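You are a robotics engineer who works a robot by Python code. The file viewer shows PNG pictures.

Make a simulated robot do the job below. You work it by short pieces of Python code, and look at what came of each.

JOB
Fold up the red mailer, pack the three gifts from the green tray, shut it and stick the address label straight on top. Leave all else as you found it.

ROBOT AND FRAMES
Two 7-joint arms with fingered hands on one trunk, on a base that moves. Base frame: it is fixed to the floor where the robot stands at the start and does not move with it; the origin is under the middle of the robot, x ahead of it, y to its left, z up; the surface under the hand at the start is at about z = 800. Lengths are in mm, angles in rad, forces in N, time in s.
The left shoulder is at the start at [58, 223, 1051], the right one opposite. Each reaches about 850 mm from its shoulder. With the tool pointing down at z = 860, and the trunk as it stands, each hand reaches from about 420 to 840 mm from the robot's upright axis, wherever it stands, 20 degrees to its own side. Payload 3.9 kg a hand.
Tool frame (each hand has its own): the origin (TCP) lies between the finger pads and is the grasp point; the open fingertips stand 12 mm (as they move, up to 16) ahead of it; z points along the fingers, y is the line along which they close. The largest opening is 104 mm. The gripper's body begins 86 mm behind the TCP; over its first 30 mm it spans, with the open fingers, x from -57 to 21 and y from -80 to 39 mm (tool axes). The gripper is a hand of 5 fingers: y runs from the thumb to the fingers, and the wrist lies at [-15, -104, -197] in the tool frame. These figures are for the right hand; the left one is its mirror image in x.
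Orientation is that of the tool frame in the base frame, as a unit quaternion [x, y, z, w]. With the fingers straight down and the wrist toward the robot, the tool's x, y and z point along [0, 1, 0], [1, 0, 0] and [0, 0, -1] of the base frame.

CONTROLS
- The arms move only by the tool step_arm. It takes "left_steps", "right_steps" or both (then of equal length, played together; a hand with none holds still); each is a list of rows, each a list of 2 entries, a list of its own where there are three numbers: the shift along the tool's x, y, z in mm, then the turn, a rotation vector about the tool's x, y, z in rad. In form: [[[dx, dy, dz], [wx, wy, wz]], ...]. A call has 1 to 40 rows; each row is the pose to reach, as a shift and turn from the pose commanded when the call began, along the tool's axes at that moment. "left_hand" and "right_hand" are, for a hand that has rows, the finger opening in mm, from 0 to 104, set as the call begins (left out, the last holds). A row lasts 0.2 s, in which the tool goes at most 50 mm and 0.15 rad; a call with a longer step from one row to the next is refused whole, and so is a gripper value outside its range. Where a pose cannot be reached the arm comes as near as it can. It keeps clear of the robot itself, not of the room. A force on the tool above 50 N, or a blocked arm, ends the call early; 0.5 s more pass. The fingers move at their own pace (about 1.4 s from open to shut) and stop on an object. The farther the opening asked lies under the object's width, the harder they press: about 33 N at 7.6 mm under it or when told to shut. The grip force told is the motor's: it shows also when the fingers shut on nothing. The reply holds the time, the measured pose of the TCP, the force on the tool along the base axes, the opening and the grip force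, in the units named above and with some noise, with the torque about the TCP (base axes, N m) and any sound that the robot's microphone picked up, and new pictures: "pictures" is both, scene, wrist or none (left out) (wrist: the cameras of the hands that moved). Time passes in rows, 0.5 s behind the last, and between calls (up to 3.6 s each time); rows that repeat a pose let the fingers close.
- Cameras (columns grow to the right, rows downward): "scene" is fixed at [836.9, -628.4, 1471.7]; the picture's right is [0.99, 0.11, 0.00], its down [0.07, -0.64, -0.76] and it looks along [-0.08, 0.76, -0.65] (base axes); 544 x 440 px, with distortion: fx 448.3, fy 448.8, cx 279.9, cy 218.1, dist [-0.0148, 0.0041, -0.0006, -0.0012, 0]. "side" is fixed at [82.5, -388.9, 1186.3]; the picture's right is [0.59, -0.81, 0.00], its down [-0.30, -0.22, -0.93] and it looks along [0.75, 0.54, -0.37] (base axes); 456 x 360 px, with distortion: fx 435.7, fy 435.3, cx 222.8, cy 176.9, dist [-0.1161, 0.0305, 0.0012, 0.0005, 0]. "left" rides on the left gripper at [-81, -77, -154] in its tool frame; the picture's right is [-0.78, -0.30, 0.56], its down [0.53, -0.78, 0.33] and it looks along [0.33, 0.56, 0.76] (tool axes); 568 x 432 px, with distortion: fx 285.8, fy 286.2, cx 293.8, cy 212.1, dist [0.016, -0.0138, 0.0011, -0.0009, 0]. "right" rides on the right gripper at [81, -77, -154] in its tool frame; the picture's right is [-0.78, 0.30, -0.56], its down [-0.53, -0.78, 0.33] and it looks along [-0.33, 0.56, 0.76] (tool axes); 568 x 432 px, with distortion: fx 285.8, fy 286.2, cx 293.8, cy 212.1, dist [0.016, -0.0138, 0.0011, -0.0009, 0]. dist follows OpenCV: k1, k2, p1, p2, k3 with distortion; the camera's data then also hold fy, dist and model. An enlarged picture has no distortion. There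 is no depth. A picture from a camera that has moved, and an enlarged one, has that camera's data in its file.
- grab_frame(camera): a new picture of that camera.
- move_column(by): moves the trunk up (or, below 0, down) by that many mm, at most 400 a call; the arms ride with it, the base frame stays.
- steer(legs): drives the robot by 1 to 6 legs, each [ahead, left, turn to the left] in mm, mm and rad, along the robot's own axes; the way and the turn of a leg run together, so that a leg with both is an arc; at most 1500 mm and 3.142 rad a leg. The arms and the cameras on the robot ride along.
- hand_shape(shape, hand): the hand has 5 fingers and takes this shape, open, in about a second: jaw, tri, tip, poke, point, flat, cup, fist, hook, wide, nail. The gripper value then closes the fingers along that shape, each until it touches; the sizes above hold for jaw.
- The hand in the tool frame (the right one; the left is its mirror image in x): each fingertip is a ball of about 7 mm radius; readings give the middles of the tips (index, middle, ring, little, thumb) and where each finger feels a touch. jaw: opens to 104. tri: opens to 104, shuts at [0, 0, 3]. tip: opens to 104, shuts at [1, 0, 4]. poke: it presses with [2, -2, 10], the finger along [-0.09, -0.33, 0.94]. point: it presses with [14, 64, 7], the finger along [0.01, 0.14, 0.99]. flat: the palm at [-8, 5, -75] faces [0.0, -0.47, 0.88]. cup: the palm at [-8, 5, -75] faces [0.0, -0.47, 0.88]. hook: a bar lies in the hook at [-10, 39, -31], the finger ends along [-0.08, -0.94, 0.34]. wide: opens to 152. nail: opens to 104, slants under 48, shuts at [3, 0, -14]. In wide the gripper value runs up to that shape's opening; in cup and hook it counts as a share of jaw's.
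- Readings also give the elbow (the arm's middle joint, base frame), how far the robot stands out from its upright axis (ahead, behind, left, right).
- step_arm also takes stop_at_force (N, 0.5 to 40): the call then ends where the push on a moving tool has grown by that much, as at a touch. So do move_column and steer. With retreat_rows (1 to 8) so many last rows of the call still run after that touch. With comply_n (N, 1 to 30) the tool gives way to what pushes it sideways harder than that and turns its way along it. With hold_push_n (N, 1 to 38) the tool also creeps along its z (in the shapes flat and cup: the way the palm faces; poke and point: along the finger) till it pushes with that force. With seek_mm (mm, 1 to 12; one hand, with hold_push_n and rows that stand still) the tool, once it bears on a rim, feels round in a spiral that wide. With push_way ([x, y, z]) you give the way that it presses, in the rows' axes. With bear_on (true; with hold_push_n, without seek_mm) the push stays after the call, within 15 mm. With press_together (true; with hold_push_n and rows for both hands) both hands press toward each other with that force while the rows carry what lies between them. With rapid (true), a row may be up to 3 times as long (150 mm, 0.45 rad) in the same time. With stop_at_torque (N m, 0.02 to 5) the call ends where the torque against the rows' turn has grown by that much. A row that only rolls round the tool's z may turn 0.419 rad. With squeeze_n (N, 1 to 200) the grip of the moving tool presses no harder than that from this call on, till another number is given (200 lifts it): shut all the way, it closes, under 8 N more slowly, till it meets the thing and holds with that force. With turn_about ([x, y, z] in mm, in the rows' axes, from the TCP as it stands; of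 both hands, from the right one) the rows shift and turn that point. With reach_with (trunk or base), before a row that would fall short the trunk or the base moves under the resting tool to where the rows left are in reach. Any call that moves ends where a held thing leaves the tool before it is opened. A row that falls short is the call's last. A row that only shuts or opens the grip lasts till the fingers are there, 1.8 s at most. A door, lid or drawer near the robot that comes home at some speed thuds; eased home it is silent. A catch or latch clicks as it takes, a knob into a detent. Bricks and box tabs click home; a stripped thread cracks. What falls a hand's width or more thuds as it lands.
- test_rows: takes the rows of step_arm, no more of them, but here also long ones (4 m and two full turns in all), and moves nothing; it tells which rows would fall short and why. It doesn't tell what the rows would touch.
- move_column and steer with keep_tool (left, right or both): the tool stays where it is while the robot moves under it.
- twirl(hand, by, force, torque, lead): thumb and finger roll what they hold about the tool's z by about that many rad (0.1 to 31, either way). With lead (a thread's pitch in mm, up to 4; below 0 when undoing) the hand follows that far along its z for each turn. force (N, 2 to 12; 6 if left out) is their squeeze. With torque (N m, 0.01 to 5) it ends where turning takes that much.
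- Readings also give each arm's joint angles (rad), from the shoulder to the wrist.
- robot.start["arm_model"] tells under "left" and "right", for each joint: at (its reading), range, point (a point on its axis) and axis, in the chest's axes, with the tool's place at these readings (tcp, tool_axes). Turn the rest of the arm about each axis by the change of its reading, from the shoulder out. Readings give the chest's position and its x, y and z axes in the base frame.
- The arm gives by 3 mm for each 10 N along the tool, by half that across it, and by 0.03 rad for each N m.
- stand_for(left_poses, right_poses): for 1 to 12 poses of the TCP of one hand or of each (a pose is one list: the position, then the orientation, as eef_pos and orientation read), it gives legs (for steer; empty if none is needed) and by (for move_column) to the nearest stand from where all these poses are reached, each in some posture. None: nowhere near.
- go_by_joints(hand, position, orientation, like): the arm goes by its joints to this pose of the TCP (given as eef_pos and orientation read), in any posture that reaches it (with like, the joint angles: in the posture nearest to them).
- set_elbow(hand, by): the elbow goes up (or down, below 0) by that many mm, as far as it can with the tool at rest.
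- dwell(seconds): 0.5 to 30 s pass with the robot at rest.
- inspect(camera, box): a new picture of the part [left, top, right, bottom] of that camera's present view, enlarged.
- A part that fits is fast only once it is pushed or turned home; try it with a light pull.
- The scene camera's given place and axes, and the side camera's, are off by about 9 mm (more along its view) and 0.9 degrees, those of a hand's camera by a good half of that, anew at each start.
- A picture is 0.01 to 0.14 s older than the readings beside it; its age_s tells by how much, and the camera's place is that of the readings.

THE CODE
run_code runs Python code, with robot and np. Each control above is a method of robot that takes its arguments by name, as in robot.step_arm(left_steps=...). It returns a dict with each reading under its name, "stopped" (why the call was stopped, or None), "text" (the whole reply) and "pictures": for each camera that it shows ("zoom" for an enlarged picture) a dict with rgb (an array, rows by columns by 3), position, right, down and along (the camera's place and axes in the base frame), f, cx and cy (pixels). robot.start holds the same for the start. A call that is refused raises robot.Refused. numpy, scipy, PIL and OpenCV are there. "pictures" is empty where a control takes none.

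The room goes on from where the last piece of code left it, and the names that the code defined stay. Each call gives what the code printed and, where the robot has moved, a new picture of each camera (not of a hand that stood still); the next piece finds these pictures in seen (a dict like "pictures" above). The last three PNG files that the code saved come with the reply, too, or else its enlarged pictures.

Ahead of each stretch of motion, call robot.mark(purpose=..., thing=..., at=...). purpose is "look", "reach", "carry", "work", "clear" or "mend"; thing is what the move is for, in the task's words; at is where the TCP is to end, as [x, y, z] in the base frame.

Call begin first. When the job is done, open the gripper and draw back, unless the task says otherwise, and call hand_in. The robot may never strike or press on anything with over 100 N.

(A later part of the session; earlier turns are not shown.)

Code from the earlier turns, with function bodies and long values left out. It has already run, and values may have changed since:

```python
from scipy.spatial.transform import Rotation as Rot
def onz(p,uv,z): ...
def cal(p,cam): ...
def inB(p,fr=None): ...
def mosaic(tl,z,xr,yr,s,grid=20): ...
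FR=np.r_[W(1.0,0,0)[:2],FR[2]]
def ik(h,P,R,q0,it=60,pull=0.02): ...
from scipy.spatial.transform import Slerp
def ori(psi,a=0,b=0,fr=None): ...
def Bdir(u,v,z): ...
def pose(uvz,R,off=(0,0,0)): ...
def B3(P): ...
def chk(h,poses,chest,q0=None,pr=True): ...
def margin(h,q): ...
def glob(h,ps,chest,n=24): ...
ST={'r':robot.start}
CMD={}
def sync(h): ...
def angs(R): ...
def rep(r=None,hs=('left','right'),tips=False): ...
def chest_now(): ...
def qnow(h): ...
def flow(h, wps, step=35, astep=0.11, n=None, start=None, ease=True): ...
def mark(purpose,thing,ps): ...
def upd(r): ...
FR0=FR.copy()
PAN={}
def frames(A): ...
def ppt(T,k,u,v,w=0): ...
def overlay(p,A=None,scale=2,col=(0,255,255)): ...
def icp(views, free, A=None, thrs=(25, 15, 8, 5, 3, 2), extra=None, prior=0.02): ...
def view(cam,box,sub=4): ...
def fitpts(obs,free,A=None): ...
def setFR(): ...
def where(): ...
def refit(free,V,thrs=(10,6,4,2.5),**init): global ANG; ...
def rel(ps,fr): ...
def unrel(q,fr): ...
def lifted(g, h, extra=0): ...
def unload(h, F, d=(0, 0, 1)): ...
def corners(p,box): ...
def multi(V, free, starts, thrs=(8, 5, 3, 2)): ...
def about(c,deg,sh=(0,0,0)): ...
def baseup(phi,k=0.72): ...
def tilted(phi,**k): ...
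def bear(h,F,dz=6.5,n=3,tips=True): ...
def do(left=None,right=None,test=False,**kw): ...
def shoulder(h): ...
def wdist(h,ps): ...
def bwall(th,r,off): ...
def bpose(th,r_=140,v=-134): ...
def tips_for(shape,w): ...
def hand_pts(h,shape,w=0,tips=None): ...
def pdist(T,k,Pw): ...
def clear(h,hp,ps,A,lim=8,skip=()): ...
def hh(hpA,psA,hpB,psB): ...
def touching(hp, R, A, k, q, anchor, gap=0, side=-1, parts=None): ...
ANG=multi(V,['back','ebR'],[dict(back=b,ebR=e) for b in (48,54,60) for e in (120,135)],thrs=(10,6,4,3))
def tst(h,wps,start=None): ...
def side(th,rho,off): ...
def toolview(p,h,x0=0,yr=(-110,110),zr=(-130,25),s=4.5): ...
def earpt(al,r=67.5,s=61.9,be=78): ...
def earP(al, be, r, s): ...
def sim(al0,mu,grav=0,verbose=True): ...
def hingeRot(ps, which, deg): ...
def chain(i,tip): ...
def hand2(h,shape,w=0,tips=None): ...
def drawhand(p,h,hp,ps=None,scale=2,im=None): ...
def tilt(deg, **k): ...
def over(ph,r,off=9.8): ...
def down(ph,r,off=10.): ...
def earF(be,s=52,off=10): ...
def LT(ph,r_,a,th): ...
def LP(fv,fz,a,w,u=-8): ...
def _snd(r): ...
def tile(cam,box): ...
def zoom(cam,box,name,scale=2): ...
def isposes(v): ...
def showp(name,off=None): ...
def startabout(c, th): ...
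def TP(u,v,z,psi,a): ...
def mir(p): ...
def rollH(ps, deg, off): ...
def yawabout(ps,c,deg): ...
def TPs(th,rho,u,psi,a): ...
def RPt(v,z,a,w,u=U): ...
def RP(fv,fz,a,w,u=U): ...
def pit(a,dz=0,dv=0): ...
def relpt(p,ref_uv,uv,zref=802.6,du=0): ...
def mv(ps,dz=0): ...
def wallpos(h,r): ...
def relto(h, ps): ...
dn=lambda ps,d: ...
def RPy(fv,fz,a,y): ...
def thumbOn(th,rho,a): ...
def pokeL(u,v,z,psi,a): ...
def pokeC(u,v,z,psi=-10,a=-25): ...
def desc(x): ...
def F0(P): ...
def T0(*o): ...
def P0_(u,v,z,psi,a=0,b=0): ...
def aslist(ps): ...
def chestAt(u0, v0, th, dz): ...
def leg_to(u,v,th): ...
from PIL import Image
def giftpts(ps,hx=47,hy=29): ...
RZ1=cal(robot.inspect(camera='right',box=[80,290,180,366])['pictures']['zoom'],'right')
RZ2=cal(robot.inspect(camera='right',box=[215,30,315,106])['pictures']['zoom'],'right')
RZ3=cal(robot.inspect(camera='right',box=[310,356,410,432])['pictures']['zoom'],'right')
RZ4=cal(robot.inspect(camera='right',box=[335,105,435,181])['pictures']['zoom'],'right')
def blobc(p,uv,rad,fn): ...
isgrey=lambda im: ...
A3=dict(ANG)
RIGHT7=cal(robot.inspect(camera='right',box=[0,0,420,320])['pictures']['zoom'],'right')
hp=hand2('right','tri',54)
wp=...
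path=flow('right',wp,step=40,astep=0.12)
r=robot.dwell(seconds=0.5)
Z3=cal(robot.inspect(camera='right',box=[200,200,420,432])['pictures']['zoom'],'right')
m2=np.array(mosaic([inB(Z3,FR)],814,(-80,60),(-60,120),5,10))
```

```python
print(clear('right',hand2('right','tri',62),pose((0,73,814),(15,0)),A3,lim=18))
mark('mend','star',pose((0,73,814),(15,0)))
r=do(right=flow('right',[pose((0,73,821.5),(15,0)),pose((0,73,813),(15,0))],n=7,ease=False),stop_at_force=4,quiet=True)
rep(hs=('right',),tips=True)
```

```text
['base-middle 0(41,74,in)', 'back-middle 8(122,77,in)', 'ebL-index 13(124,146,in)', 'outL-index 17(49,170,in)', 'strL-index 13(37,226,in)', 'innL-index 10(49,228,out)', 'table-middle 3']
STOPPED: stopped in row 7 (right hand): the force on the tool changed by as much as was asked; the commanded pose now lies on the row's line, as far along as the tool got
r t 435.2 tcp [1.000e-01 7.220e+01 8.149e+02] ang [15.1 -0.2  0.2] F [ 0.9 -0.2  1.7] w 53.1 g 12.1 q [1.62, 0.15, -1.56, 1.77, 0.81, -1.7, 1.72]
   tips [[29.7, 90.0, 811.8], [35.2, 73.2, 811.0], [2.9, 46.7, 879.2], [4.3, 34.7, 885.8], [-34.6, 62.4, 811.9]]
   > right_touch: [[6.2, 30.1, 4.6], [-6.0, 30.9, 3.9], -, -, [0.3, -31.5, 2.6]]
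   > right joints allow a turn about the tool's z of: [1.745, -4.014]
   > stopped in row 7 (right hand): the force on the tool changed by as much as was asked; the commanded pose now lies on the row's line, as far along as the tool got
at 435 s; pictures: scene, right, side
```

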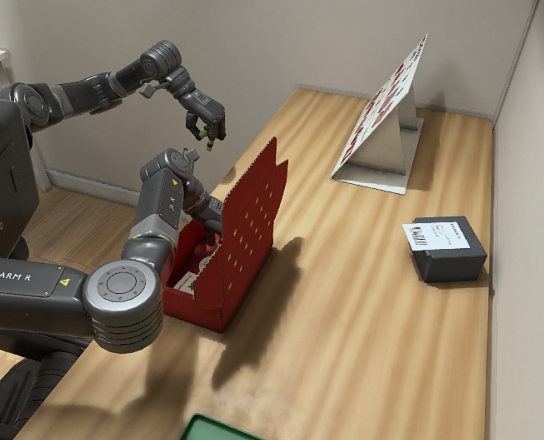

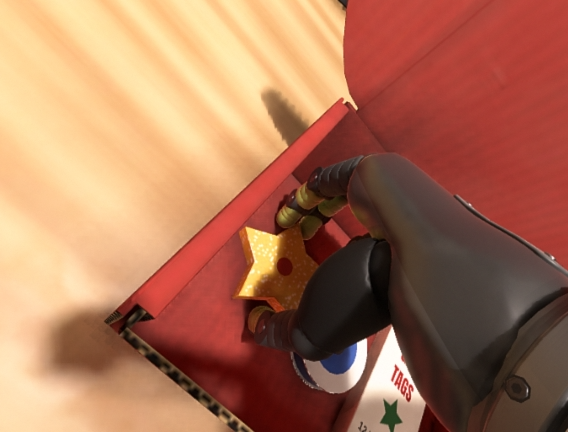

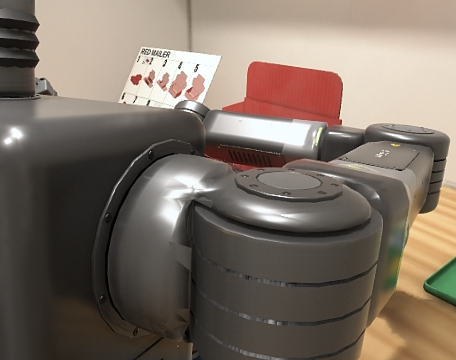

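```python
for k in ['base','front','back','lid','tuck','dustL','dustR','outL','strL','innL']:
    print(k, PAN[k])
import dis
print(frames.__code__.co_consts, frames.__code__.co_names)
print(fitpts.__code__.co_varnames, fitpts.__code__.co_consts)
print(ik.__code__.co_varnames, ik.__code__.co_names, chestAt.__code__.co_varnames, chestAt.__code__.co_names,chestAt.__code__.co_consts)
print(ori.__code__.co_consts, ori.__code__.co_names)
print(hp[0].shape if hasattr(hp[0],'shape') else type(hp[0]), [type(x) for x in hp])
for j in robot.start['arm_model']['right']['joints'] if 'joints' in robot.start['arm_model']['right'] else robot.start['arm_model']['right']: print(j)
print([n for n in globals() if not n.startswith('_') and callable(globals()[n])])
```

```text
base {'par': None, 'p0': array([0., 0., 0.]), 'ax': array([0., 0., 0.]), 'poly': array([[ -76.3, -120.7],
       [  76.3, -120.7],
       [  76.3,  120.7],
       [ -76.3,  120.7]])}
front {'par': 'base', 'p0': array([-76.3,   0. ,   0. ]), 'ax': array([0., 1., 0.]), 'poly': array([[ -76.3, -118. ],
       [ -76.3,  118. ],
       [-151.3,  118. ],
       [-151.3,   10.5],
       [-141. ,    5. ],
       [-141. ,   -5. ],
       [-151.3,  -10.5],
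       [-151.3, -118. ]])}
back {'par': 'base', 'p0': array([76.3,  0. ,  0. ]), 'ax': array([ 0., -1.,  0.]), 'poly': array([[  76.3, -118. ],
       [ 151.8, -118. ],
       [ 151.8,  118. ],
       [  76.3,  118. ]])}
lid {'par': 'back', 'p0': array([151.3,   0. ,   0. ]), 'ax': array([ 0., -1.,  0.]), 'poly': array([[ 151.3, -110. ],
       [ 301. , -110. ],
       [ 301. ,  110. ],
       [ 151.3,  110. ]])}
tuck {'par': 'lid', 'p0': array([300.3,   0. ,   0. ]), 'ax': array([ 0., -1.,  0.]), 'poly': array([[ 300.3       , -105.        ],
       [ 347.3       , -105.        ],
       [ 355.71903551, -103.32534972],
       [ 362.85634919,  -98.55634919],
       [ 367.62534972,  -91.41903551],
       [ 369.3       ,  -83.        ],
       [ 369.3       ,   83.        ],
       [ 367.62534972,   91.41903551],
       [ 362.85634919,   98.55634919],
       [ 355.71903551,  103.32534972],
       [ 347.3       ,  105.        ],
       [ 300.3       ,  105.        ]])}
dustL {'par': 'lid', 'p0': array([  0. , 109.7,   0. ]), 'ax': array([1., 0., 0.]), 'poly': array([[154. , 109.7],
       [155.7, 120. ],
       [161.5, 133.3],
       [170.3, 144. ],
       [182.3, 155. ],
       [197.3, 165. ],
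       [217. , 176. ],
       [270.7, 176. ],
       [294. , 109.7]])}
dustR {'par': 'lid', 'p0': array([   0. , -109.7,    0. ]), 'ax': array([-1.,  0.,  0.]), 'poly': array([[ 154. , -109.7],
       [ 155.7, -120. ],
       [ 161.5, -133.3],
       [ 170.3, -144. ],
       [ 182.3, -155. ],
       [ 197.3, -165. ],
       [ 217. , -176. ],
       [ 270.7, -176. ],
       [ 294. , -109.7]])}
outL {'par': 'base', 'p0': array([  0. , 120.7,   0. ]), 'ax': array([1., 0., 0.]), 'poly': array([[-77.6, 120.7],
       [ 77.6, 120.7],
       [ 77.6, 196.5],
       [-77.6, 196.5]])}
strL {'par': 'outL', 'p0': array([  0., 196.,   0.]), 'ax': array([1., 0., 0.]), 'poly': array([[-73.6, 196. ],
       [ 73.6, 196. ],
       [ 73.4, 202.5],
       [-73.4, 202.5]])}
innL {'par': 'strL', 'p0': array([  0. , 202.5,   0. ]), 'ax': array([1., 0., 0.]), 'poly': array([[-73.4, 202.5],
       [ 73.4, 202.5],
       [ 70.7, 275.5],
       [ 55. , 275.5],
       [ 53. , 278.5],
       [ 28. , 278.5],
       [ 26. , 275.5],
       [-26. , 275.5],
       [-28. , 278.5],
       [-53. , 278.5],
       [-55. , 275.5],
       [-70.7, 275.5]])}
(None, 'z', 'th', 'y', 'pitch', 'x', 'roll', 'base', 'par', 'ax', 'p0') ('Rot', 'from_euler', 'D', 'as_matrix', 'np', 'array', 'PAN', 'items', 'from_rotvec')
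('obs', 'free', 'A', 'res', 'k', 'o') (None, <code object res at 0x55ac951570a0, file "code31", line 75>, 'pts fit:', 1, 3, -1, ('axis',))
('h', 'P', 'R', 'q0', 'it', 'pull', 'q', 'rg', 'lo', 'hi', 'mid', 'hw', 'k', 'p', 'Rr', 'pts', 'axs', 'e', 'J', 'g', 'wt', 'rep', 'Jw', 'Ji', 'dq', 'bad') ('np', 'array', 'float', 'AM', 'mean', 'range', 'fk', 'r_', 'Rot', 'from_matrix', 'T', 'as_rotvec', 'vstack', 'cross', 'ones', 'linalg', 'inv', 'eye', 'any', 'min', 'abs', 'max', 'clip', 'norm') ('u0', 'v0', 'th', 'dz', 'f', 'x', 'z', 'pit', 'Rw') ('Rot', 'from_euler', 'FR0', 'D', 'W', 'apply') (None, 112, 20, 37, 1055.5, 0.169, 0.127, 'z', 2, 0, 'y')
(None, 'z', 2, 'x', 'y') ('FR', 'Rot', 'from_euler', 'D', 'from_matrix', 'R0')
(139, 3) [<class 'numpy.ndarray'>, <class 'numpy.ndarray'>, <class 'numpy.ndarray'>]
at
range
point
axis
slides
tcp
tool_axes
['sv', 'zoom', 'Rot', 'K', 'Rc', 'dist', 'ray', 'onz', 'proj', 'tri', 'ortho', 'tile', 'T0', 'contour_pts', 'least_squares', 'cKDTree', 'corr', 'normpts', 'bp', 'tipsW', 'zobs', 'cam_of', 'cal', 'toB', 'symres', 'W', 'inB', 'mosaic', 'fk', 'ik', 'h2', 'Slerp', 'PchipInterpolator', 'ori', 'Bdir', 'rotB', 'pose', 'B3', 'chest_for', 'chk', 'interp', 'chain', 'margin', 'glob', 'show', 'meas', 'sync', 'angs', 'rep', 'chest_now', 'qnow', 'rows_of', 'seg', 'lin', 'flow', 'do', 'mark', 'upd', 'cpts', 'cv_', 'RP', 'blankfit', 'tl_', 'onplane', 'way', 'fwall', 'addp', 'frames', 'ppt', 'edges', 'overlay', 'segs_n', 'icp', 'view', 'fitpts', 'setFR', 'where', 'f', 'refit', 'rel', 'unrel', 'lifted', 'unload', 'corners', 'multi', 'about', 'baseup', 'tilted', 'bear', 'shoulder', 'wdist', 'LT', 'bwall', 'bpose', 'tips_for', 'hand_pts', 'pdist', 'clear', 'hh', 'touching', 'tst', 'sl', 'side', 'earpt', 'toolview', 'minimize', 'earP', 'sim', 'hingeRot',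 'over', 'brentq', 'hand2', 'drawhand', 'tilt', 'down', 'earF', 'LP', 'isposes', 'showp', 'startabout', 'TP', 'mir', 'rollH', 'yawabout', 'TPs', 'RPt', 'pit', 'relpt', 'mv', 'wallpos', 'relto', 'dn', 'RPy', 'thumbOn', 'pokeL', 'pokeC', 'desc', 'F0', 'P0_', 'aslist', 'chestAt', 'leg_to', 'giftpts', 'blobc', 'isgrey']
at 435 s; pictures: none, as the robot has not moved
```

```python
RIGHT8=cal(robot.inspect(camera='right',box=[90,80,400,360])['pictures']['zoom'],'right')
ms=[]
for p in (RIGHT7,RIGHT8):
    ms.append(np.array(mosaic([inB(p,FR)],877,(-100,100),(85,135),5,10)))
ms.append(np.array(mosaic([inB(RZ2,FR),inB(RZ4,FR)],877,(-100,100),(85,135),5,10)))
ms.append(np.array(mosaic([inB(RZ1,FR),inB(RZ3,FR)],877,(-100,100),(-135,-85),5,10)))
Image.fromarray(np.hstack(ms)).save('a.png')
for p in (RIGHT7,RIGHT8,RZ1): print(np.round(B3(p['position']),0))
```

```text
[-112.   50.  968.]
[-92. 123. 969.]
[ -89. -122. 1032.]
at 435 s; pictures: a.png
```

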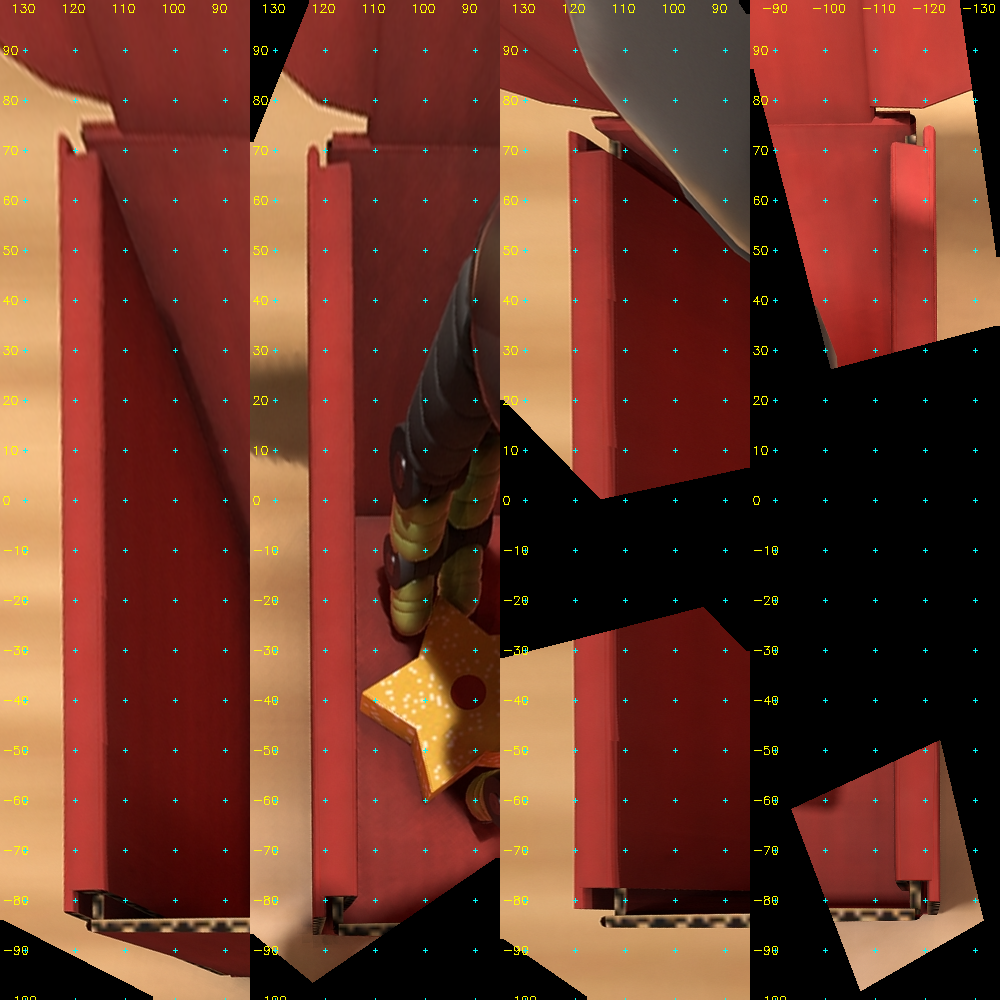

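```python
d=Bdir(-5,0.3,0); ANG['x']+=d[0]; ANG['y']+=d[1]; ANG['front']=87.3; ANG['th']+=0.2
setFR(); print(FR)
T=frames(ANG)
print('hinge',np.round(B3(ppt(T,'lid',151.3,0)),1),'crease',np.round(B3(ppt(T,'tuck',300.3,0)),1),'tip',np.round(B3(ppt(T,'tuck',369.3,0)),1),'front top',np.round(B3(ppt(T,'front',-151.3,50)),1))
def Ang(**k): A=dict(ANG); A.update(k); return A
def horiz(h,hd,p,roll=0):
    # right-hand convention, mirrored for left: tool z heading hd (deg, inward +), pitch down p, index side up
    s=1 if h=='right' else -1
    hd_=np.radians(s*hd); p_=np.radians(p)
    z=np.array([np.cos(hd_)*np.cos(p_),np.sin(hd_)*np.cos(p_),-np.sin(p_)])
    y=s*np.array([np.sin(hd_),-np.cos(hd_),0])
    x=np.cross(y,z)
    R=Rot.from_euler('z',FR[2])*Rot.from_matrix(np.c_[x,y,z])
    return R*Rot.from_euler('z',s*roll,degrees=True)
def dustP(h,th,de,hd,p,r=47,hh_=108,roll=0):
    k='dustR' if h=='right' else 'dustL'; s=-1 if h=='right' else 1
    T=frames(Ang(lid=th,**{k:de}))
    return (ppt(T,k,151.3+hh_,s*(109.7+r)),horiz(h,hd,p,roll))
def tuckP(th,ta,a,v=0,r=55,psi=0):
    T=frames(Ang(lid=th,tuck=ta))
    return (ppt(T,'tuck',300.3+r,v),ori(psi,a))
for ps in [dustP('right',0,12,65,40),dustP('right',5,98,22,40),dustP('right',48,95,25,20),dustP('left',48,95,25,20),tuckP(0,0,-8),tuckP(10,100,-90)]:
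    print(np.round(B3(ps[0]),0), np.round(Rot.from_euler('z',-FR[2]).apply(ps[1].as_matrix().T),2).tolist())
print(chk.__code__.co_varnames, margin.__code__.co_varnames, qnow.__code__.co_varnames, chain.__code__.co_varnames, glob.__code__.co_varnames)
print(robot.start['arm_model']['right']['range'], robot.start['arm_model']['left']['range'])
print(chestAt(-499,25,0,112))
```

```text
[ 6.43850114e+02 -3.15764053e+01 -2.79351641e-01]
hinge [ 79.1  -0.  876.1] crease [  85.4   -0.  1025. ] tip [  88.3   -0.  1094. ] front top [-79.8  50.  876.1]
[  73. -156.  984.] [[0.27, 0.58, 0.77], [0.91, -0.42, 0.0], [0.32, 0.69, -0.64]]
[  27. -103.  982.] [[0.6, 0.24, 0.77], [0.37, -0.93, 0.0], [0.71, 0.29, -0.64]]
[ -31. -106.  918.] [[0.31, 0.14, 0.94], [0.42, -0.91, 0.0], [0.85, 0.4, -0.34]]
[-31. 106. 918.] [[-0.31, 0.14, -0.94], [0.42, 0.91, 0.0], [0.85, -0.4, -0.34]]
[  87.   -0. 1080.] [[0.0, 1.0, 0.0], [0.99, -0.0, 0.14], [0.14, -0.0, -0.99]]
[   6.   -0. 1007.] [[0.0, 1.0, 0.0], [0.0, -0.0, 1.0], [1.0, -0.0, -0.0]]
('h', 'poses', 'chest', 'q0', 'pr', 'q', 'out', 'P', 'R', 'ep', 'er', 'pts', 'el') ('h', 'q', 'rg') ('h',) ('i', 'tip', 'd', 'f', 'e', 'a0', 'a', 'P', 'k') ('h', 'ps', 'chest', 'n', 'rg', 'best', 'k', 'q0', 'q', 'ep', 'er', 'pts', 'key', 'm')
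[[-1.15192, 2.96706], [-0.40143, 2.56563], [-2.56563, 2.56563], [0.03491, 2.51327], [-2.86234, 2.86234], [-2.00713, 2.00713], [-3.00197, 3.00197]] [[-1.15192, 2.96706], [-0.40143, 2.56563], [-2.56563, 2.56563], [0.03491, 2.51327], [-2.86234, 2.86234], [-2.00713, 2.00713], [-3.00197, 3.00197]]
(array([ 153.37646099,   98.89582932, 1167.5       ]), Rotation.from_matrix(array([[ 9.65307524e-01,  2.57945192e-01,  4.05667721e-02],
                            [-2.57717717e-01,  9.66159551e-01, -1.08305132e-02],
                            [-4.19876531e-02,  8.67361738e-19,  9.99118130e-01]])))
at 435 s; pictures: none, as the robot has not moved
```

```python
def track(h,poses,chest,q0,n=4):
    rg=np.array(robot.start['arm_model'][h]['range']); q=np.array(q0,float); out=[]
    C,RC=chest
    prev=None
    for ps in poses:
        seq=[ps] if prev is None else [ (prev[0]+(ps[0]-prev[0])*t, Slerp([0,1],Rot.concatenate([prev[1],ps[1]]))(t)) for t in np.linspace(0,1,n+1)[1:]]
        for s in seq:
            o=ik(h,RC.inv().apply(s[0]-C),(RC.inv()*s[1]).as_matrix(),q)
            q=o[0]
        prev=ps
        out.append((q.copy(),o[1],o[2],np.min(np.minimum(q-rg[:,0],rg[:,1]-q)),B3(C+RC.apply(o[3][3]))))
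    return out
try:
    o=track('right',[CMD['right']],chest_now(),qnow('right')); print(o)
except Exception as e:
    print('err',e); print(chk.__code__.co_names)
```

```text
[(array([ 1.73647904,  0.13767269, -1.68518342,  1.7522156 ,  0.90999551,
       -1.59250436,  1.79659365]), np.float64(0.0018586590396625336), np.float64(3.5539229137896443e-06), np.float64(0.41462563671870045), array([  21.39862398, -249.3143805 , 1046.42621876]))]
at 435 s; pictures: none, as the robot has not moved
```

```python
def seqs():
    Rr=[pose((-30,40,1010),(5,-5)),dn(tuckP(0,0,-8),-35),tuckP(0,0,-8),tuckP(4,30,-38),tuckP(7,65,-70),tuckP(10,100,-90),tuckP(6,60,-65),pose((-30,-80,1090),(25,-55))]
    D_=lambda h:[dustP(h,0,0,68,38,r=90),dustP(h,0,5,68,38),dustP(h,3,45,42,38),dustP(h,6,98,22,38),dustP(h,28,97,24,28),dustP(h,48,95,25,20)]
    return Rr+D_('right'),[pose((-60,330,1010),(0,0))]+D_('left')
SR,SL=seqs()
qR=qnow('right'); qL=qnow('left')
for u0 in (-470,-500,-535):
  for dz in (60,130,200):
    ch=chestAt(u0,25,-1,dz)
    oR=track('right',SR,ch,qR); oL=track('left',SL,ch,qL)
    print(u0,dz,'R err',[int(o[1]) for o in oR],'m',[round(o[3],2) for o in oR]); print('      L err',[int(o[1]) for o in oL],'m',[round(o[3],2) for o in oL])
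```

```text
-470 60 R err [0, 0, 0, 0, 0, 0, 0, 35, 0, 0, 0, 0, 0, 0] m [np.float64(0.49), np.float64(0.55), np.float64(0.56), np.float64(0.34), np.float64(0.32), np.float64(0.54), np.float64(0.3), np.float64(0.03), np.float64(0.45), np.float64(0.4), np.float64(0.17), np.float64(0.18), np.float64(0.11), np.float64(0.11)]
      L err [0, 0, 0, 0, 0, 0, 0] m [np.float64(0.25), np.float64(0.47), np.float64(0.42), np.float64(0.16), np.float64(0.19), np.float64(0.08), np.float64(0.08)]
-470 130 R err [0, 0, 0, 0, 0, 0, 0, 5, 0, 0, 0, 0, 0, 0] m [np.float64(0.48), np.float64(0.58), np.float64(0.61), np.float64(0.3), np.float64(0.48), np.float64(0.65), np.float64(0.45), np.float64(0.03), np.float64(0.58), np.float64(0.53), np.float64(0.3), np.float64(0.32), np.float64(0.28), np.float64(0.32)]
      L err [0, 0, 0, 0, 0, 0, 0] m [np.float64(0.28), np.float64(0.6), np.float64(0.55), np.float64(0.29), np.float64(0.34), np.float64(0.25), np.float64(0.29)]
-470 200 R err [0, 0, 0, 0, 0, 0, 0, 0, 0, 0, 0, 0, 0, 0] m [np.float64(0.53), np.float64(0.62), np.float64(0.65), np.float64(0.42), np.float64(0.64), np.float64(0.6), np.float64(0.59), np.float64(0.18), np.float64(0.76), np.float64(0.72), np.float64(0.48), np.float64(0.39), np.float64(0.46), np.float64(0.45)]
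      L err [0, 0, 0, 0, 0, 0, 0] m [np.float64(0.37), np.float64(0.78), np.float64(0.73), np.float64(0.47), np.float64(0.38), np.float64(0.47), np.float64(0.45)]
-500 60 R err [0, 0, 0, 0, 0, 0, 0, 8, 0, 0, 0, 0, 0, 0] m [np.float64(0.5), np.float64(0.57), np.float64(0.58), np.float64(0.39), np.float64(0.4), np.float64(0.62), np.float64(0.38), np.float64(0.03), np.float64(0.56), np.float64(0.52), np.float64(0.27), np.float64(0.2), np.float64(0.2), np.float64(0.18)]
      L err [0, 0, 0, 0, 0, 0, 0] m [np.float64(0.35), np.float64(0.58), np.float64(0.53), np.float64(0.26), np.float64(0.21), np.float64(0.17), np.float64(0.15)]
-500 130 R err [0, 0, 0, 0, 0, 0, 0, 0, 0, 0, 0, 0, 0, 0] m [np.float64(0.5), np.float64(0.6), np.float64(0.63), np.float64(0.38), np.float64(0.56), np.float64(0.64), np.float64(0.53), np.float64(0.11), np.float64(0.7), np.float64(0.65), np.float64(0.4), np.float64(0.35), np.float64(0.36), np.float64(0.39)]
      L err [0, 0, 0, 0, 0, 0, 0] m [np.float64(0.38), np.float64(0.71), np.float64(0.66), np.float64(0.39), np.float64(0.38), np.float64(0.33), np.float64(0.37)]
-500 200 R err [0, 0, 0, 0, 0, 0, 0, 0, 0, 0, 0, 0, 0, 0] m [np.float64(0.59), np.float64(0.63), np.float64(0.63), np.float64(0.51), np.float64(0.63), np.float64(0.58), np.float64(0.58), np.float64(0.28), np.float64(0.89), np.float64(0.84), np.float64(0.59), np.float64(0.4), np.float64(0.45), np.float64(0.43)]
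      L err [0, 0, 0, 0, 0, 0, 0] m [np.float64(0.47), np.float64(0.91), np.float64(0.85), np.float64(0.58), np.float64(0.39), np.float64(0.46), np.float64(0.44)]
-535 60 R err [0, 0, 0, 0, 0, 0, 0, 0, 0, 0, 0, 0, 0, 0] m [np.float64(0.52), np.float64(0.59), np.float64(0.61), np.float64(0.46), np.float64(0.5), np.float64(0.64), np.float64(0.48), np.float64(0.12), np.float64(0.7), np.float64(0.66), np.float64(0.4), np.float64(0.23), np.float64(0.3), np.float64(0.28)]
      L err [0, 0, 0, 0, 0, 0, 0] m [np.float64(0.47), np.float64(0.72), np.float64(0.67), np.float64(0.39), np.float64(0.24), np.float64(0.27), np.float64(0.25)]
-535 130 R err [0, 0, 0, 0, 0, 0, 0, 0, 0, 0, 0, 0, 0, 0] m [np.float64(0.54), np.float64(0.59), np.float64(0.6), np.float64(0.48), np.float64(0.63), np.float64(0.62), np.float64(0.55), np.float64(0.23), np.float64(0.84), np.float64(0.8), np.float64(0.53), np.float64(0.38), np.float64(0.43), np.float64(0.45)]
      L err [0, 0, 0, 0, 0, 0, 0] m [np.float64(0.5), np.float64(0.86), np.float64(0.81), np.float64(0.52), np.float64(0.41), np.float64(0.44), np.float64(0.46)]
-535 200 R err [0, 0, 0, 0, 0, 0, 0, 0, 0, 0, 0, 0, 0, 0] m [np.float64(0.61), np.float64(0.57), np.float64(0.57), np.float64(0.61), np.float64(0.62), np.float64(0.54), np.float64(0.57), np.float64(0.39), np.float64(1.04), np.float64(1.0), np.float64(0.72), np.float64(0.41), np.float64(0.45), np.float64(0.41)]
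      L err [0, 0, 0, 0, 0, 0, 0] m [np.float64(0.6), np.float64(0.99), np.float64(0.93), np.float64(0.68), np.float64(0.4), np.float64(0.46), np.float64(0.42)]
at 435 s; pictures: none, as the robot has not moved
```

```python
hp0=hand2('right','tri',3); hp1=hand2('right','tri',30); hp2=hand2('right','tri',50)
print('--tuck')
for th,ta,a in [(0,0,-8),(4,30,-38),(7,65,-70),(10,100,-90)]:
    ps=tuckP(th,ta,a); A=Ang(lid=th,tuck=ta)
    print(th,ta,a,clear('right',hp0,ps,A,lim=14))
print('--dust')
for th,de,hd,p in [(5,5,68,38),(5,45,42,38),(6,98,22,38),(28,97,24,28),(45,95,25,20),(50,95,25,20)]:
    ps=dustP('right',th,de,hd,p); A=Ang(lid=th,tuck=53,dustR=de,dustL=de)
    P,R=ps
    print(th,de,hd,p,np.round(B3(P)),'wrist',np.round(B3(P+R.apply([-15,-104,-197]))),'cam',np.round(B3(P+R.apply([81,-77,-154]))))
    print('     ',clear('right',hp0,ps,A,lim=16)); print('   open',clear('right',hp1,ps,A,lim=16))
```

```text
--tuck
0 0 -8 ['tuck-thumb -1(350,0,in)']
4 30 -38 ['tuck-index -1(352,9,out)']
7 65 -70 ['tuck-index -1(351,8,out)']
10 100 -90 ['tuck-index -2(349,8,out)']
--dust
5 5 68 38 [  70. -157.  984.] wrist [ -88. -270. 1093.] cam [ -29. -194. 1142.]
      ['dustR-middle -2(249,-161,out)']
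   open ['dustR-middle 11(248,-165,out)']
5 45 42 38 [  41. -143.  982.] wrist [-151. -176. 1092.] cam [ -64. -134. 1141.]
      ['dustR-middle -0(249,-159,out)']
   open ['dustR-middle 13(248,-160,out)']
6 98 22 38 [  25. -103.  981.] wrist [-166.  -68. 1090.] cam [ -70.  -59. 1139.]
      ['dustR-index -6(263,-145,out)']
   open ['dustR-thumb 5(276,-181,in)']
28 97 24 28 [ -10. -104.  953.] wrist [-218.  -83. 1032.] cam [-131.  -73. 1097.]
      ['dustR-index -6(260,-144,out)']
   open ['dustR-index 5(258,-138,out)']
45 95 25 20 [ -29. -106.  923.] wrist [-245.  -92.  977.] cam [-167.  -85. 1052.]
      ['tuck-thumbbase 12(379,-110,in)', 'dustR-index -5(258,-144,out)', 'outR-little 15(-78,-220,out)']
   open ['tuck-thumbbase 11(381,-107,in)', 'dustR-thumb 6(280,-169,in)', 'outR-little 15(-78,-220,out)']
50 95 25 20 [ -32. -106.  914.] wrist [-249.  -92.  967.] cam [-171.  -85. 1043.]
      ['front-little 7(-167,-121,out)', 'tuck-thumbbase 6(376,-110,in)', 'efR-little 9(-167,-114,out)', 'dustR-index -5(257,-144,out)', 'outR-little 7(-82,-211,out)', 'strR-little 9(-82,-191,out)', 'innR-little 10(-83,-186,in)']
   open ['front-little 7(-167,-121,out)', 'tuck-thumbbase 5(377,-107,in)', 'efR-little 9(-167,-114,out)', 'dustR-index 6(253,-140,out)', 'outR-little 7(-82,-211,out)', 'strR-little 9(-82,-191,out)', 'innR-little 10(-83,-186,in)']
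at 435 s; pictures: none, as the robot has not moved
```

```python
sync('right'); c0=B3(CMD['right'][0]); print(c0, angs(CMD['right'][1]))
s0=pose((c0[0]-1,c0[1]-0.5,815.8),(15,0))
wp=[pose((c0[0]-6,c0[1]-3,850),(15,0)),pose((-18,55,910),(18,0)),pose((-38,25,975),(22,-8))]
path=flow('right',wp,step=38,start=s0)
hp=hand2('right','tri',63)
for ps in [s0]+path: print(np.round(B3(ps[0])),clear('right',hp,ps,ANG,lim=14,skip=('base',)),round(wdist('right',ps)))
mark('clear','star',wp[-1])
r=do(right=[s0]*3+path,right_hand=62,quiet=True)
rep(hs=('right',),tips=True)
print(leg_to(-490,25,-1))
```

```text
[  5.34967898  71.83626034 814.9       ] [14.9 -0.2  0.2]
[  4.  71. 816.] ['back-middle 6(124,75,in)', 'innL-index 12(51,226,out)', 'table-middle 4'] 435
[  2.  71. 831.] ['back-middle 9(140,75,in)', 'lid-middle 12(140,75,in)', 'strL-index 13(46,226,in)', 'innL-index 12(49,210,out)'] 432
[ -3.  67. 862.] [] 425
[-12.  60. 892.] [] 416
[-21.  51. 920.] [] 402
[-30.  40. 948.] [] 382
[-36.  30. 967.] [] 368
[-38.  25. 975.] [] 362
r t 438.3 tcp [-39.   23.5 973.8] ang [21.9 -7.9 -0.2] F [-0.3  0.1 -0.1] w 62.4 g 0.0 q [2.11, 0.25, -1.51, 2.06, 1.19, -1.73, 1.79]
   tips [[-6.2, 45.1, 975.5], [0.0, 29.0, 975.0], [-43.0, -5.1, 1027.5], [-40.4, -16.2, 1034.4], [-74.4, 8.2, 965.0]]
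   > right joints allow a turn about the tool's z of: [1.745, -4.363]
[-17.934689671077834, 174.59932415809615, -0.40134811013971894]
at 438 s; pictures: scene, right, side
```

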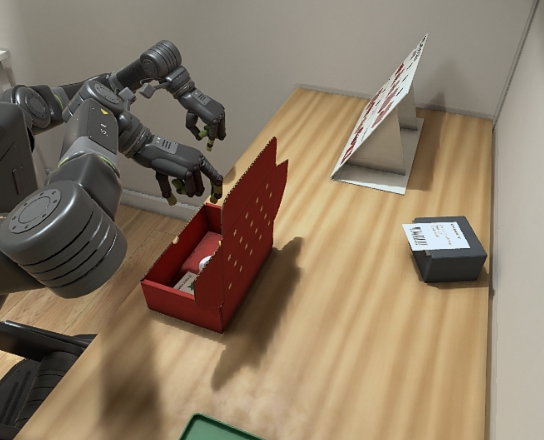

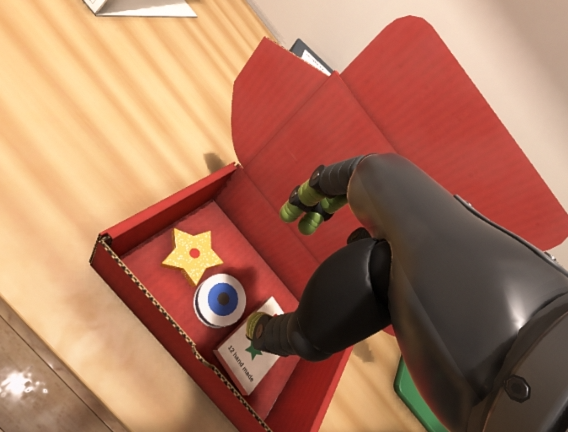

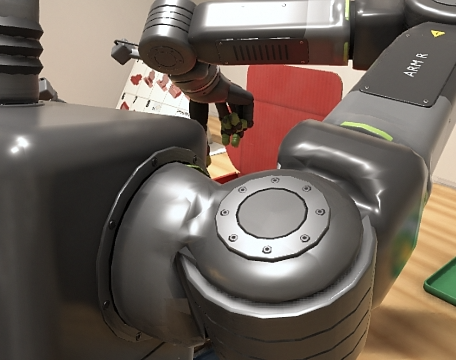

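```python
RIGHT9=cal(robot.inspect(camera='right',box=[60,0,568,432])['pictures']['zoom'],'right')
sc=cal(seen['scene'],'scene')
print(np.round(F0(onz(sc,(297,88),800))),np.round(F0(onz(sc,(492,121),800))), np.round(F0(onz(sc,(100,200),0))))
r=ST['r']; print(r['text'].split('trunk travel')[1])
L=leg_to(-490,25,-1)
x,y,h0=r['robot x, y, heading']
for t in np.linspace(0,1,6):
    a=L[2]*t
    if abs(a)<1e-6: d=np.zeros(2)
    else:
        M=np.array([[np.sin(a),-(1-np.cos(a))],[1-np.cos(a),np.sin(a)]])/L[2]; d=M@np.array(L[:2])
    R0_=Rot.from_euler('z',h0); Rt=Rot.from_euler('z',h0+a); o=np.array([x,y,0])+R0_.apply([d[0],d[1],0])
    f=lambda P: B3(o+Rt.apply(R0_.inv().apply(np.array(P)-[x,y,0])))
    print(np.round(F0(o)[:2]), [np.round(f(r[k])).tolist() for k in ('right_eef_pos','right_elbow','left_eef_pos','left_elbow')])
```

```text
[-136.  927.  800.] [518. 921. 800.] [-1215.   920.     0.]
 left (down, up): [-174.0, 218.0]
robot x, y, heading: [182.8, -82.1, 0.123]
stands out: [501.0, 426.0, 609.0, 342.0]
chest position: [205.0, -76.1, 1050.1]
chest axes: [[0.9761, 0.1259, -0.177], [-0.1282, 0.9917, -0.0018], [0.1753, 0.0244, 0.9842]]
[-441. -142.] [[-39.0, 24.0, 974.0], [14.0, -292.0, 1162.0], [-162.0, 298.0, 897.0], [-526.0, 356.0, 945.0]]
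[-456. -111.] [[-40.0, 23.0, 974.0], [-12.0, -296.0, 1162.0], [-140.0, 307.0, 897.0], [-499.0, 394.0, 945.0]]
[-469.  -78.] [[-41.0, 23.0, 974.0], [-39.0, -297.0, 1162.0], [-118.0, 313.0, 897.0], [-469.0, 429.0, 945.0]]
[-478.  -44.] [[-42.0, 22.0, 974.0], [-66.0, -297.0, 1162.0], [-96.0, 318.0, 897.0], [-436.0, 462.0, 945.0]]
[-486.  -10.] [[-43.0, 22.0, 974.0], [-92.0, -294.0, 1162.0], [-73.0, 321.0, 897.0], [-401.0, 492.0, 945.0]]
[-490.   25.] [[-44.0, 22.0, 974.0], [-119.0, -289.0, 1162.0], [-50.0, 322.0, 897.0], [-363.0, 518.0, 945.0]]
at 438 s; pictures: 947_zoom.png
```

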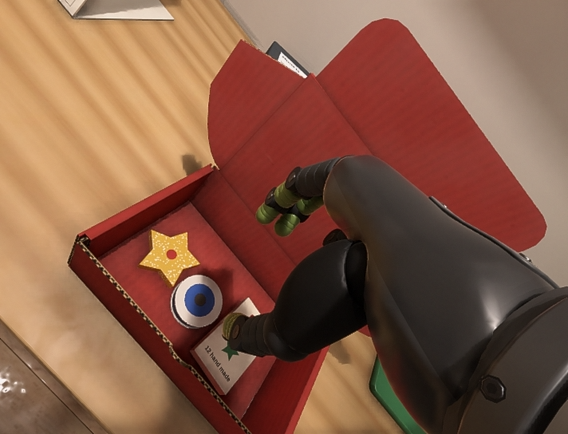

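```python
mark('reach','tuck flap of the lid',tuckP(0,0,-8))
r=robot.steer(legs=[L]); upd(r); print(r['stopped'], r['robot x, y, heading'])
if not r['stopped']:
    r=robot.move_column(by=150); upd(r); print(r['stopped'])
sync('left'); sync('right'); rep(r)
x,y,h0=r['robot x, y, heading']; print(np.round(F0(np.array([x,y,0]))), np.degrees(h0-FR0[2]), r['chest position'], r['trunk travel left (down, up)'])
```

```text
None [180.3, 93.5, -0.266]
None
l t 443.0 tcp [ -55.2  326.4 1046.4] ang [-19.6  -0.    0.3] F [ 0.9 -0.3  0.4] w 0.0 g 0.0 q [0.65, 1.17, -0.3, 2.06, 1.26, -1.42, 0.26]
r t 443.0 tcp [ -46.1   24.2 1122.2] ang [-0.6 -7.9 -0.2] F [-1.5  0.4 -0.4] w 62.4 g 0.1 q [1.56, 0.2, -1.22, 1.95, 0.84, -1.96, 1.48]
[-489.   27.    0.] -0.2925054040314097 [156.1, 100.6, 1205.1] [-319.0, 72.0]
at 443 s; pictures: scene, right, left, side
```

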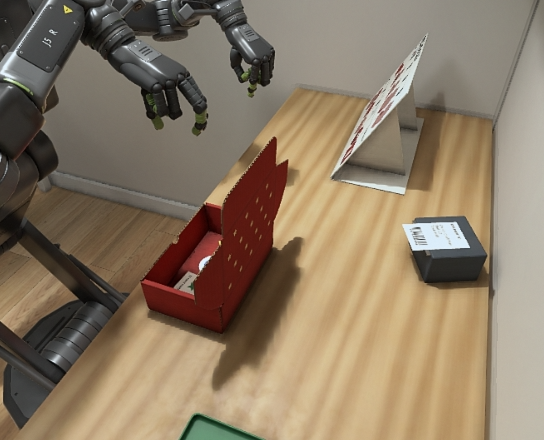

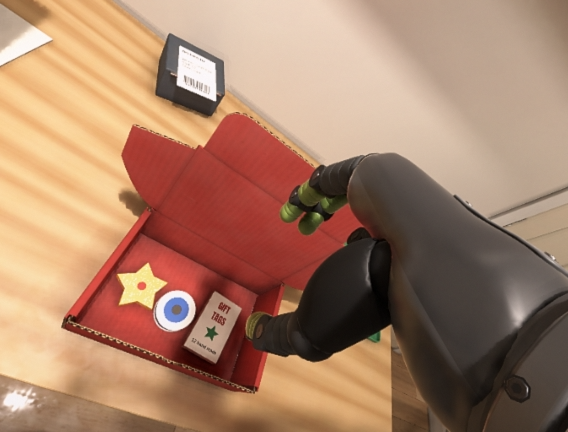

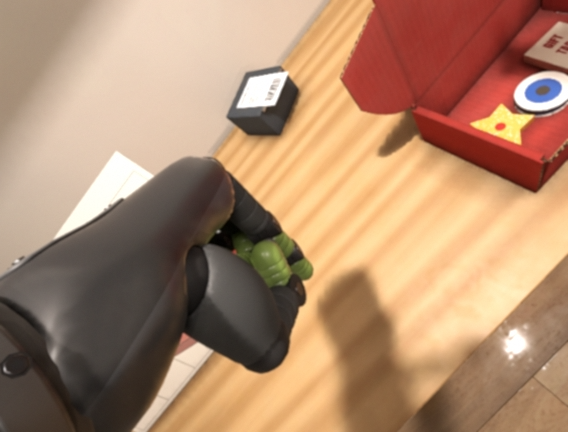

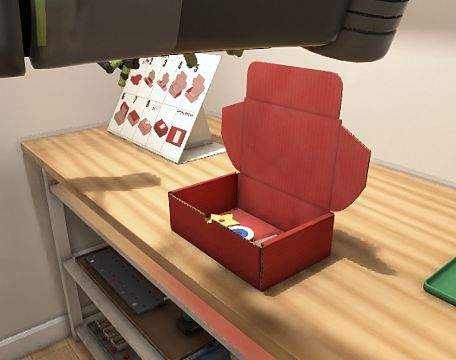

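```python
Vs=view('side',[150,45,390,300]); Vc=view('scene',[125,125,305,340]); Vr=view('right',[50,90,400,410])
V=[Vs,Vc,Vr]
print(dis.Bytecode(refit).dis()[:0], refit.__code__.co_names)
old=dict(ANG)
o=refit(['x','y','th','lid','tuck','dustL','dustR'],V)
print(o); print({k:round(ANG[k]-old[k],2) for k in ANG if ANG[k]!=old[k]})
for v,n in zip(V,'abc'): Image.fromarray(overlay(v[0])).save(n+'.png')
```

```text
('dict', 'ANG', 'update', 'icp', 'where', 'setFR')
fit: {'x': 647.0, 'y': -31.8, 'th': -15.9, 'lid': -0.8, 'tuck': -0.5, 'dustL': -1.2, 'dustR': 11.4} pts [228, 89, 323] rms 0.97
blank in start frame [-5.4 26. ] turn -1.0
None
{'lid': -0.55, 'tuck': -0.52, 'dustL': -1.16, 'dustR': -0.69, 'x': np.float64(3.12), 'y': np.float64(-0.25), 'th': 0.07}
at 443 s; pictures: a.png, b.png, c.png
```

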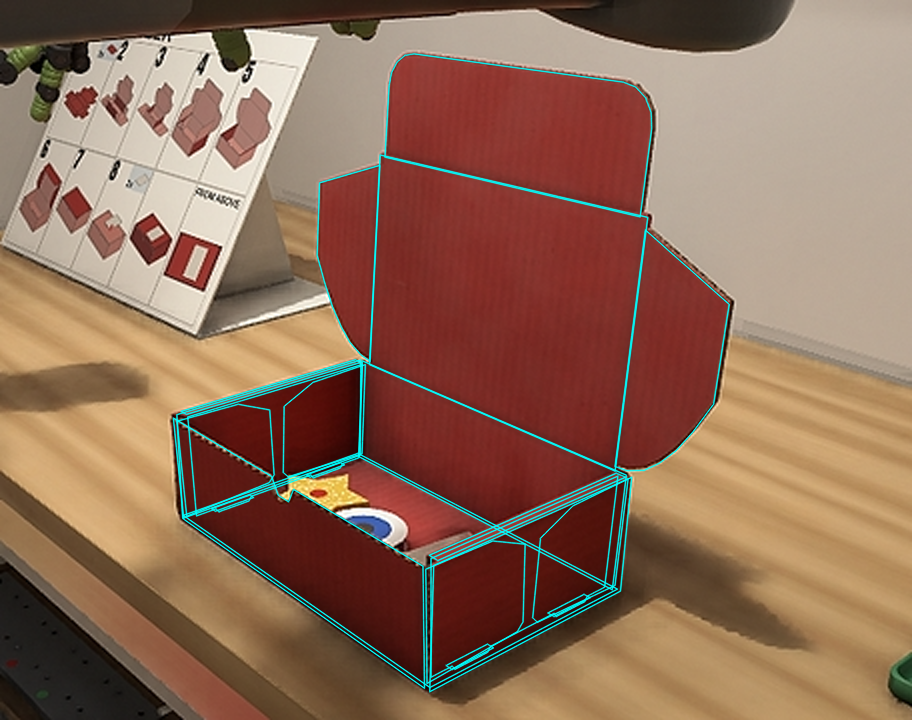

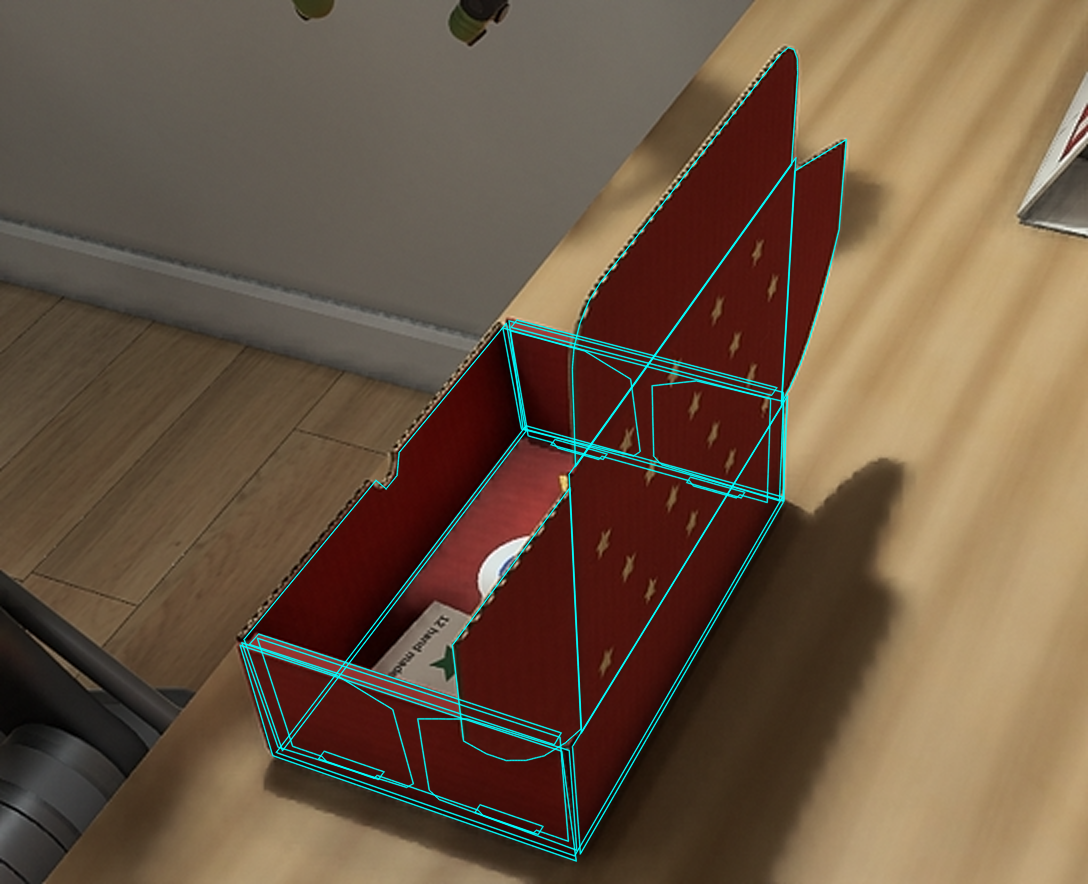

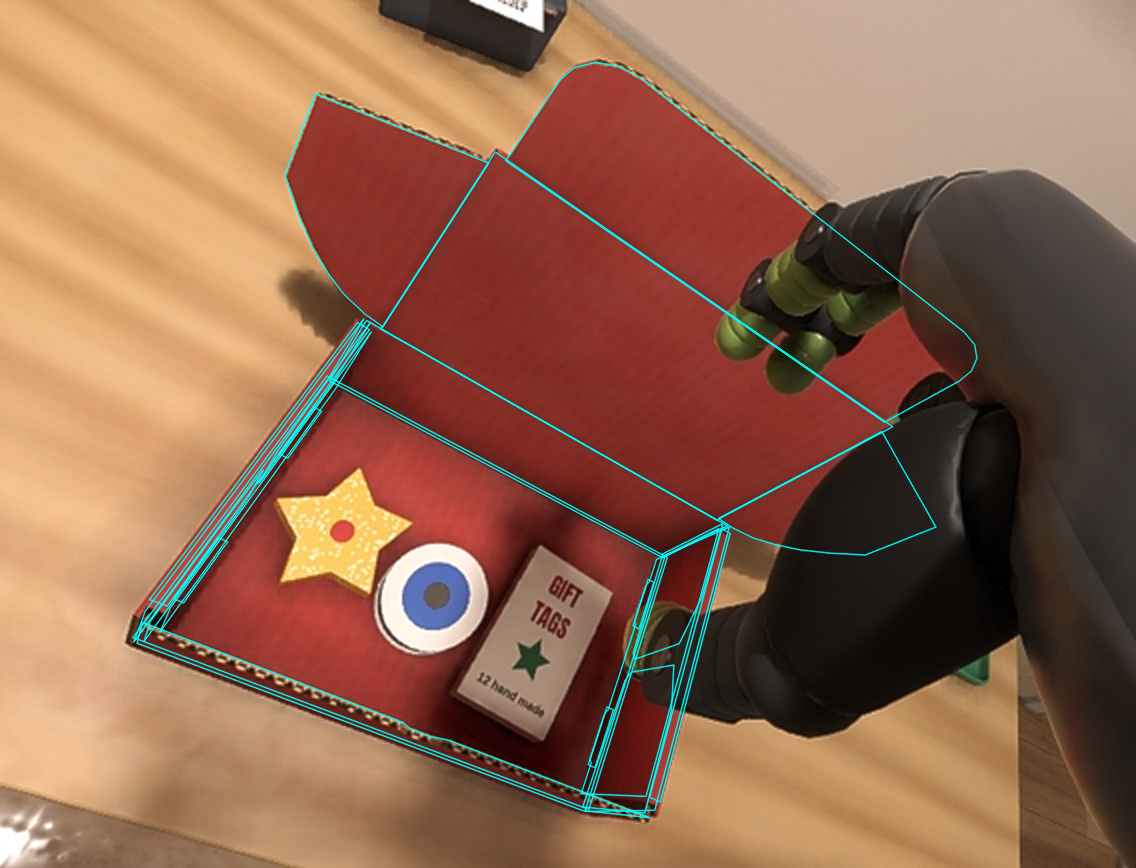

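```python
ANG['front']=85.3
Zg=cal(robot.inspect(camera='right',box=[60,220,290,400])['pictures']['zoom'],'right')
m1=np.array(mosaic([inB(Zg,FR)],814,(-95,95),(-130,130),4,10))
m2=np.array(mosaic([inB(RIGHT8,FR)],813.5,(-60,60),(30,130),6,10))
Image.fromarray(m1).save('a.png'); Image.fromarray(m2).save('b.png')
print(np.round(B3(Zg['position'])))
```

```text
[-142.  100. 1264.]
at 443 s; pictures: a.png, b.png
```

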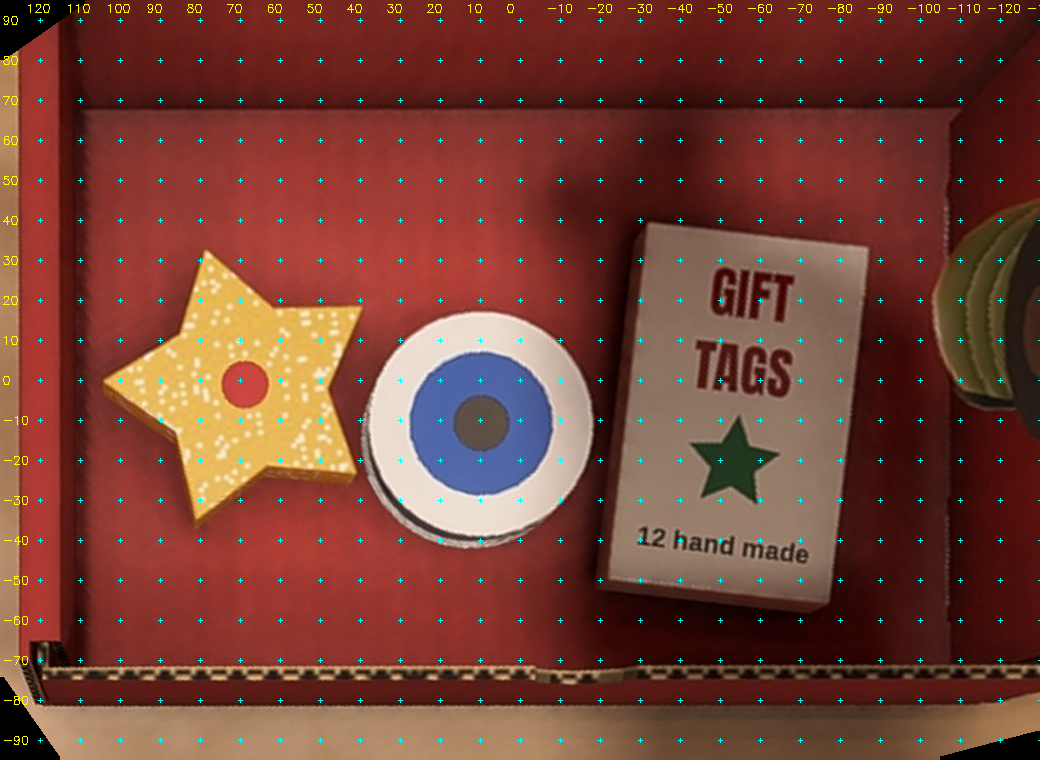

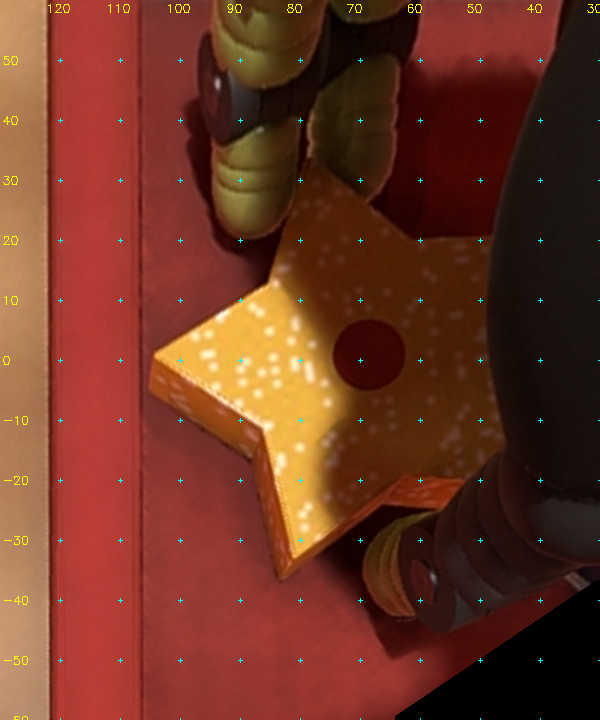

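```python
g0=tuckP(ANG['lid'],ANG['tuck'],-5,v=1,r=54)
print(np.round(B3(g0[0]),1))
gb=B3(g0[0])
wp=[pose((gb[0]-35,8,1122),(0,-7)),pose((gb[0]-1,1,1112),(0,-5)),g0]
path=flow('right',wp,step=26)
hp=hand2('right','tri',34)
for ps in path: print(np.round(B3(ps[0])),clear('right',hp,ps,ANG,lim=16))
fold=[tuckP(1.5,15,-30,1,53),tuckP(4,35,-50,1,53),tuckP(7,65,-75,1,54),tuckP(10,100,-90,1,54)]
t=do(right=path+flow('right',fold,step=14,astep=0.1,start=g0),test=True)
```

```text
[9.0200e+01 1.0000e+00 1.0788e+03]
[ -38.   22. 1122.] []
[ -14.   19. 1122.] []
[   9.   16. 1122.] []
[  32.   12. 1122.] []
[  55.    8. 1122.] []
[  78.    3. 1119.] []
[9.000e+01 1.000e+00 1.102e+03] ['tuck-index 14(377,9,out)']
[9.000e+01 1.000e+00 1.086e+03] ['tuck-index 14(361,9,out)']
[9.000e+01 1.000e+00 1.079e+03] ['tuck-ring 11(390,-25,in)']
27 rows: every row is in reach
right fingertips at the last pose, as now bent (base frame): [[661.0, -26.0, 1046.0], [656.0, -42.0, 1046.0], [595.0, -41.0, 1001.0], [585.0, -50.0, 1000.0], [657.0, -33.0, 969.0]]
at 443 s; pictures: scene, side
```

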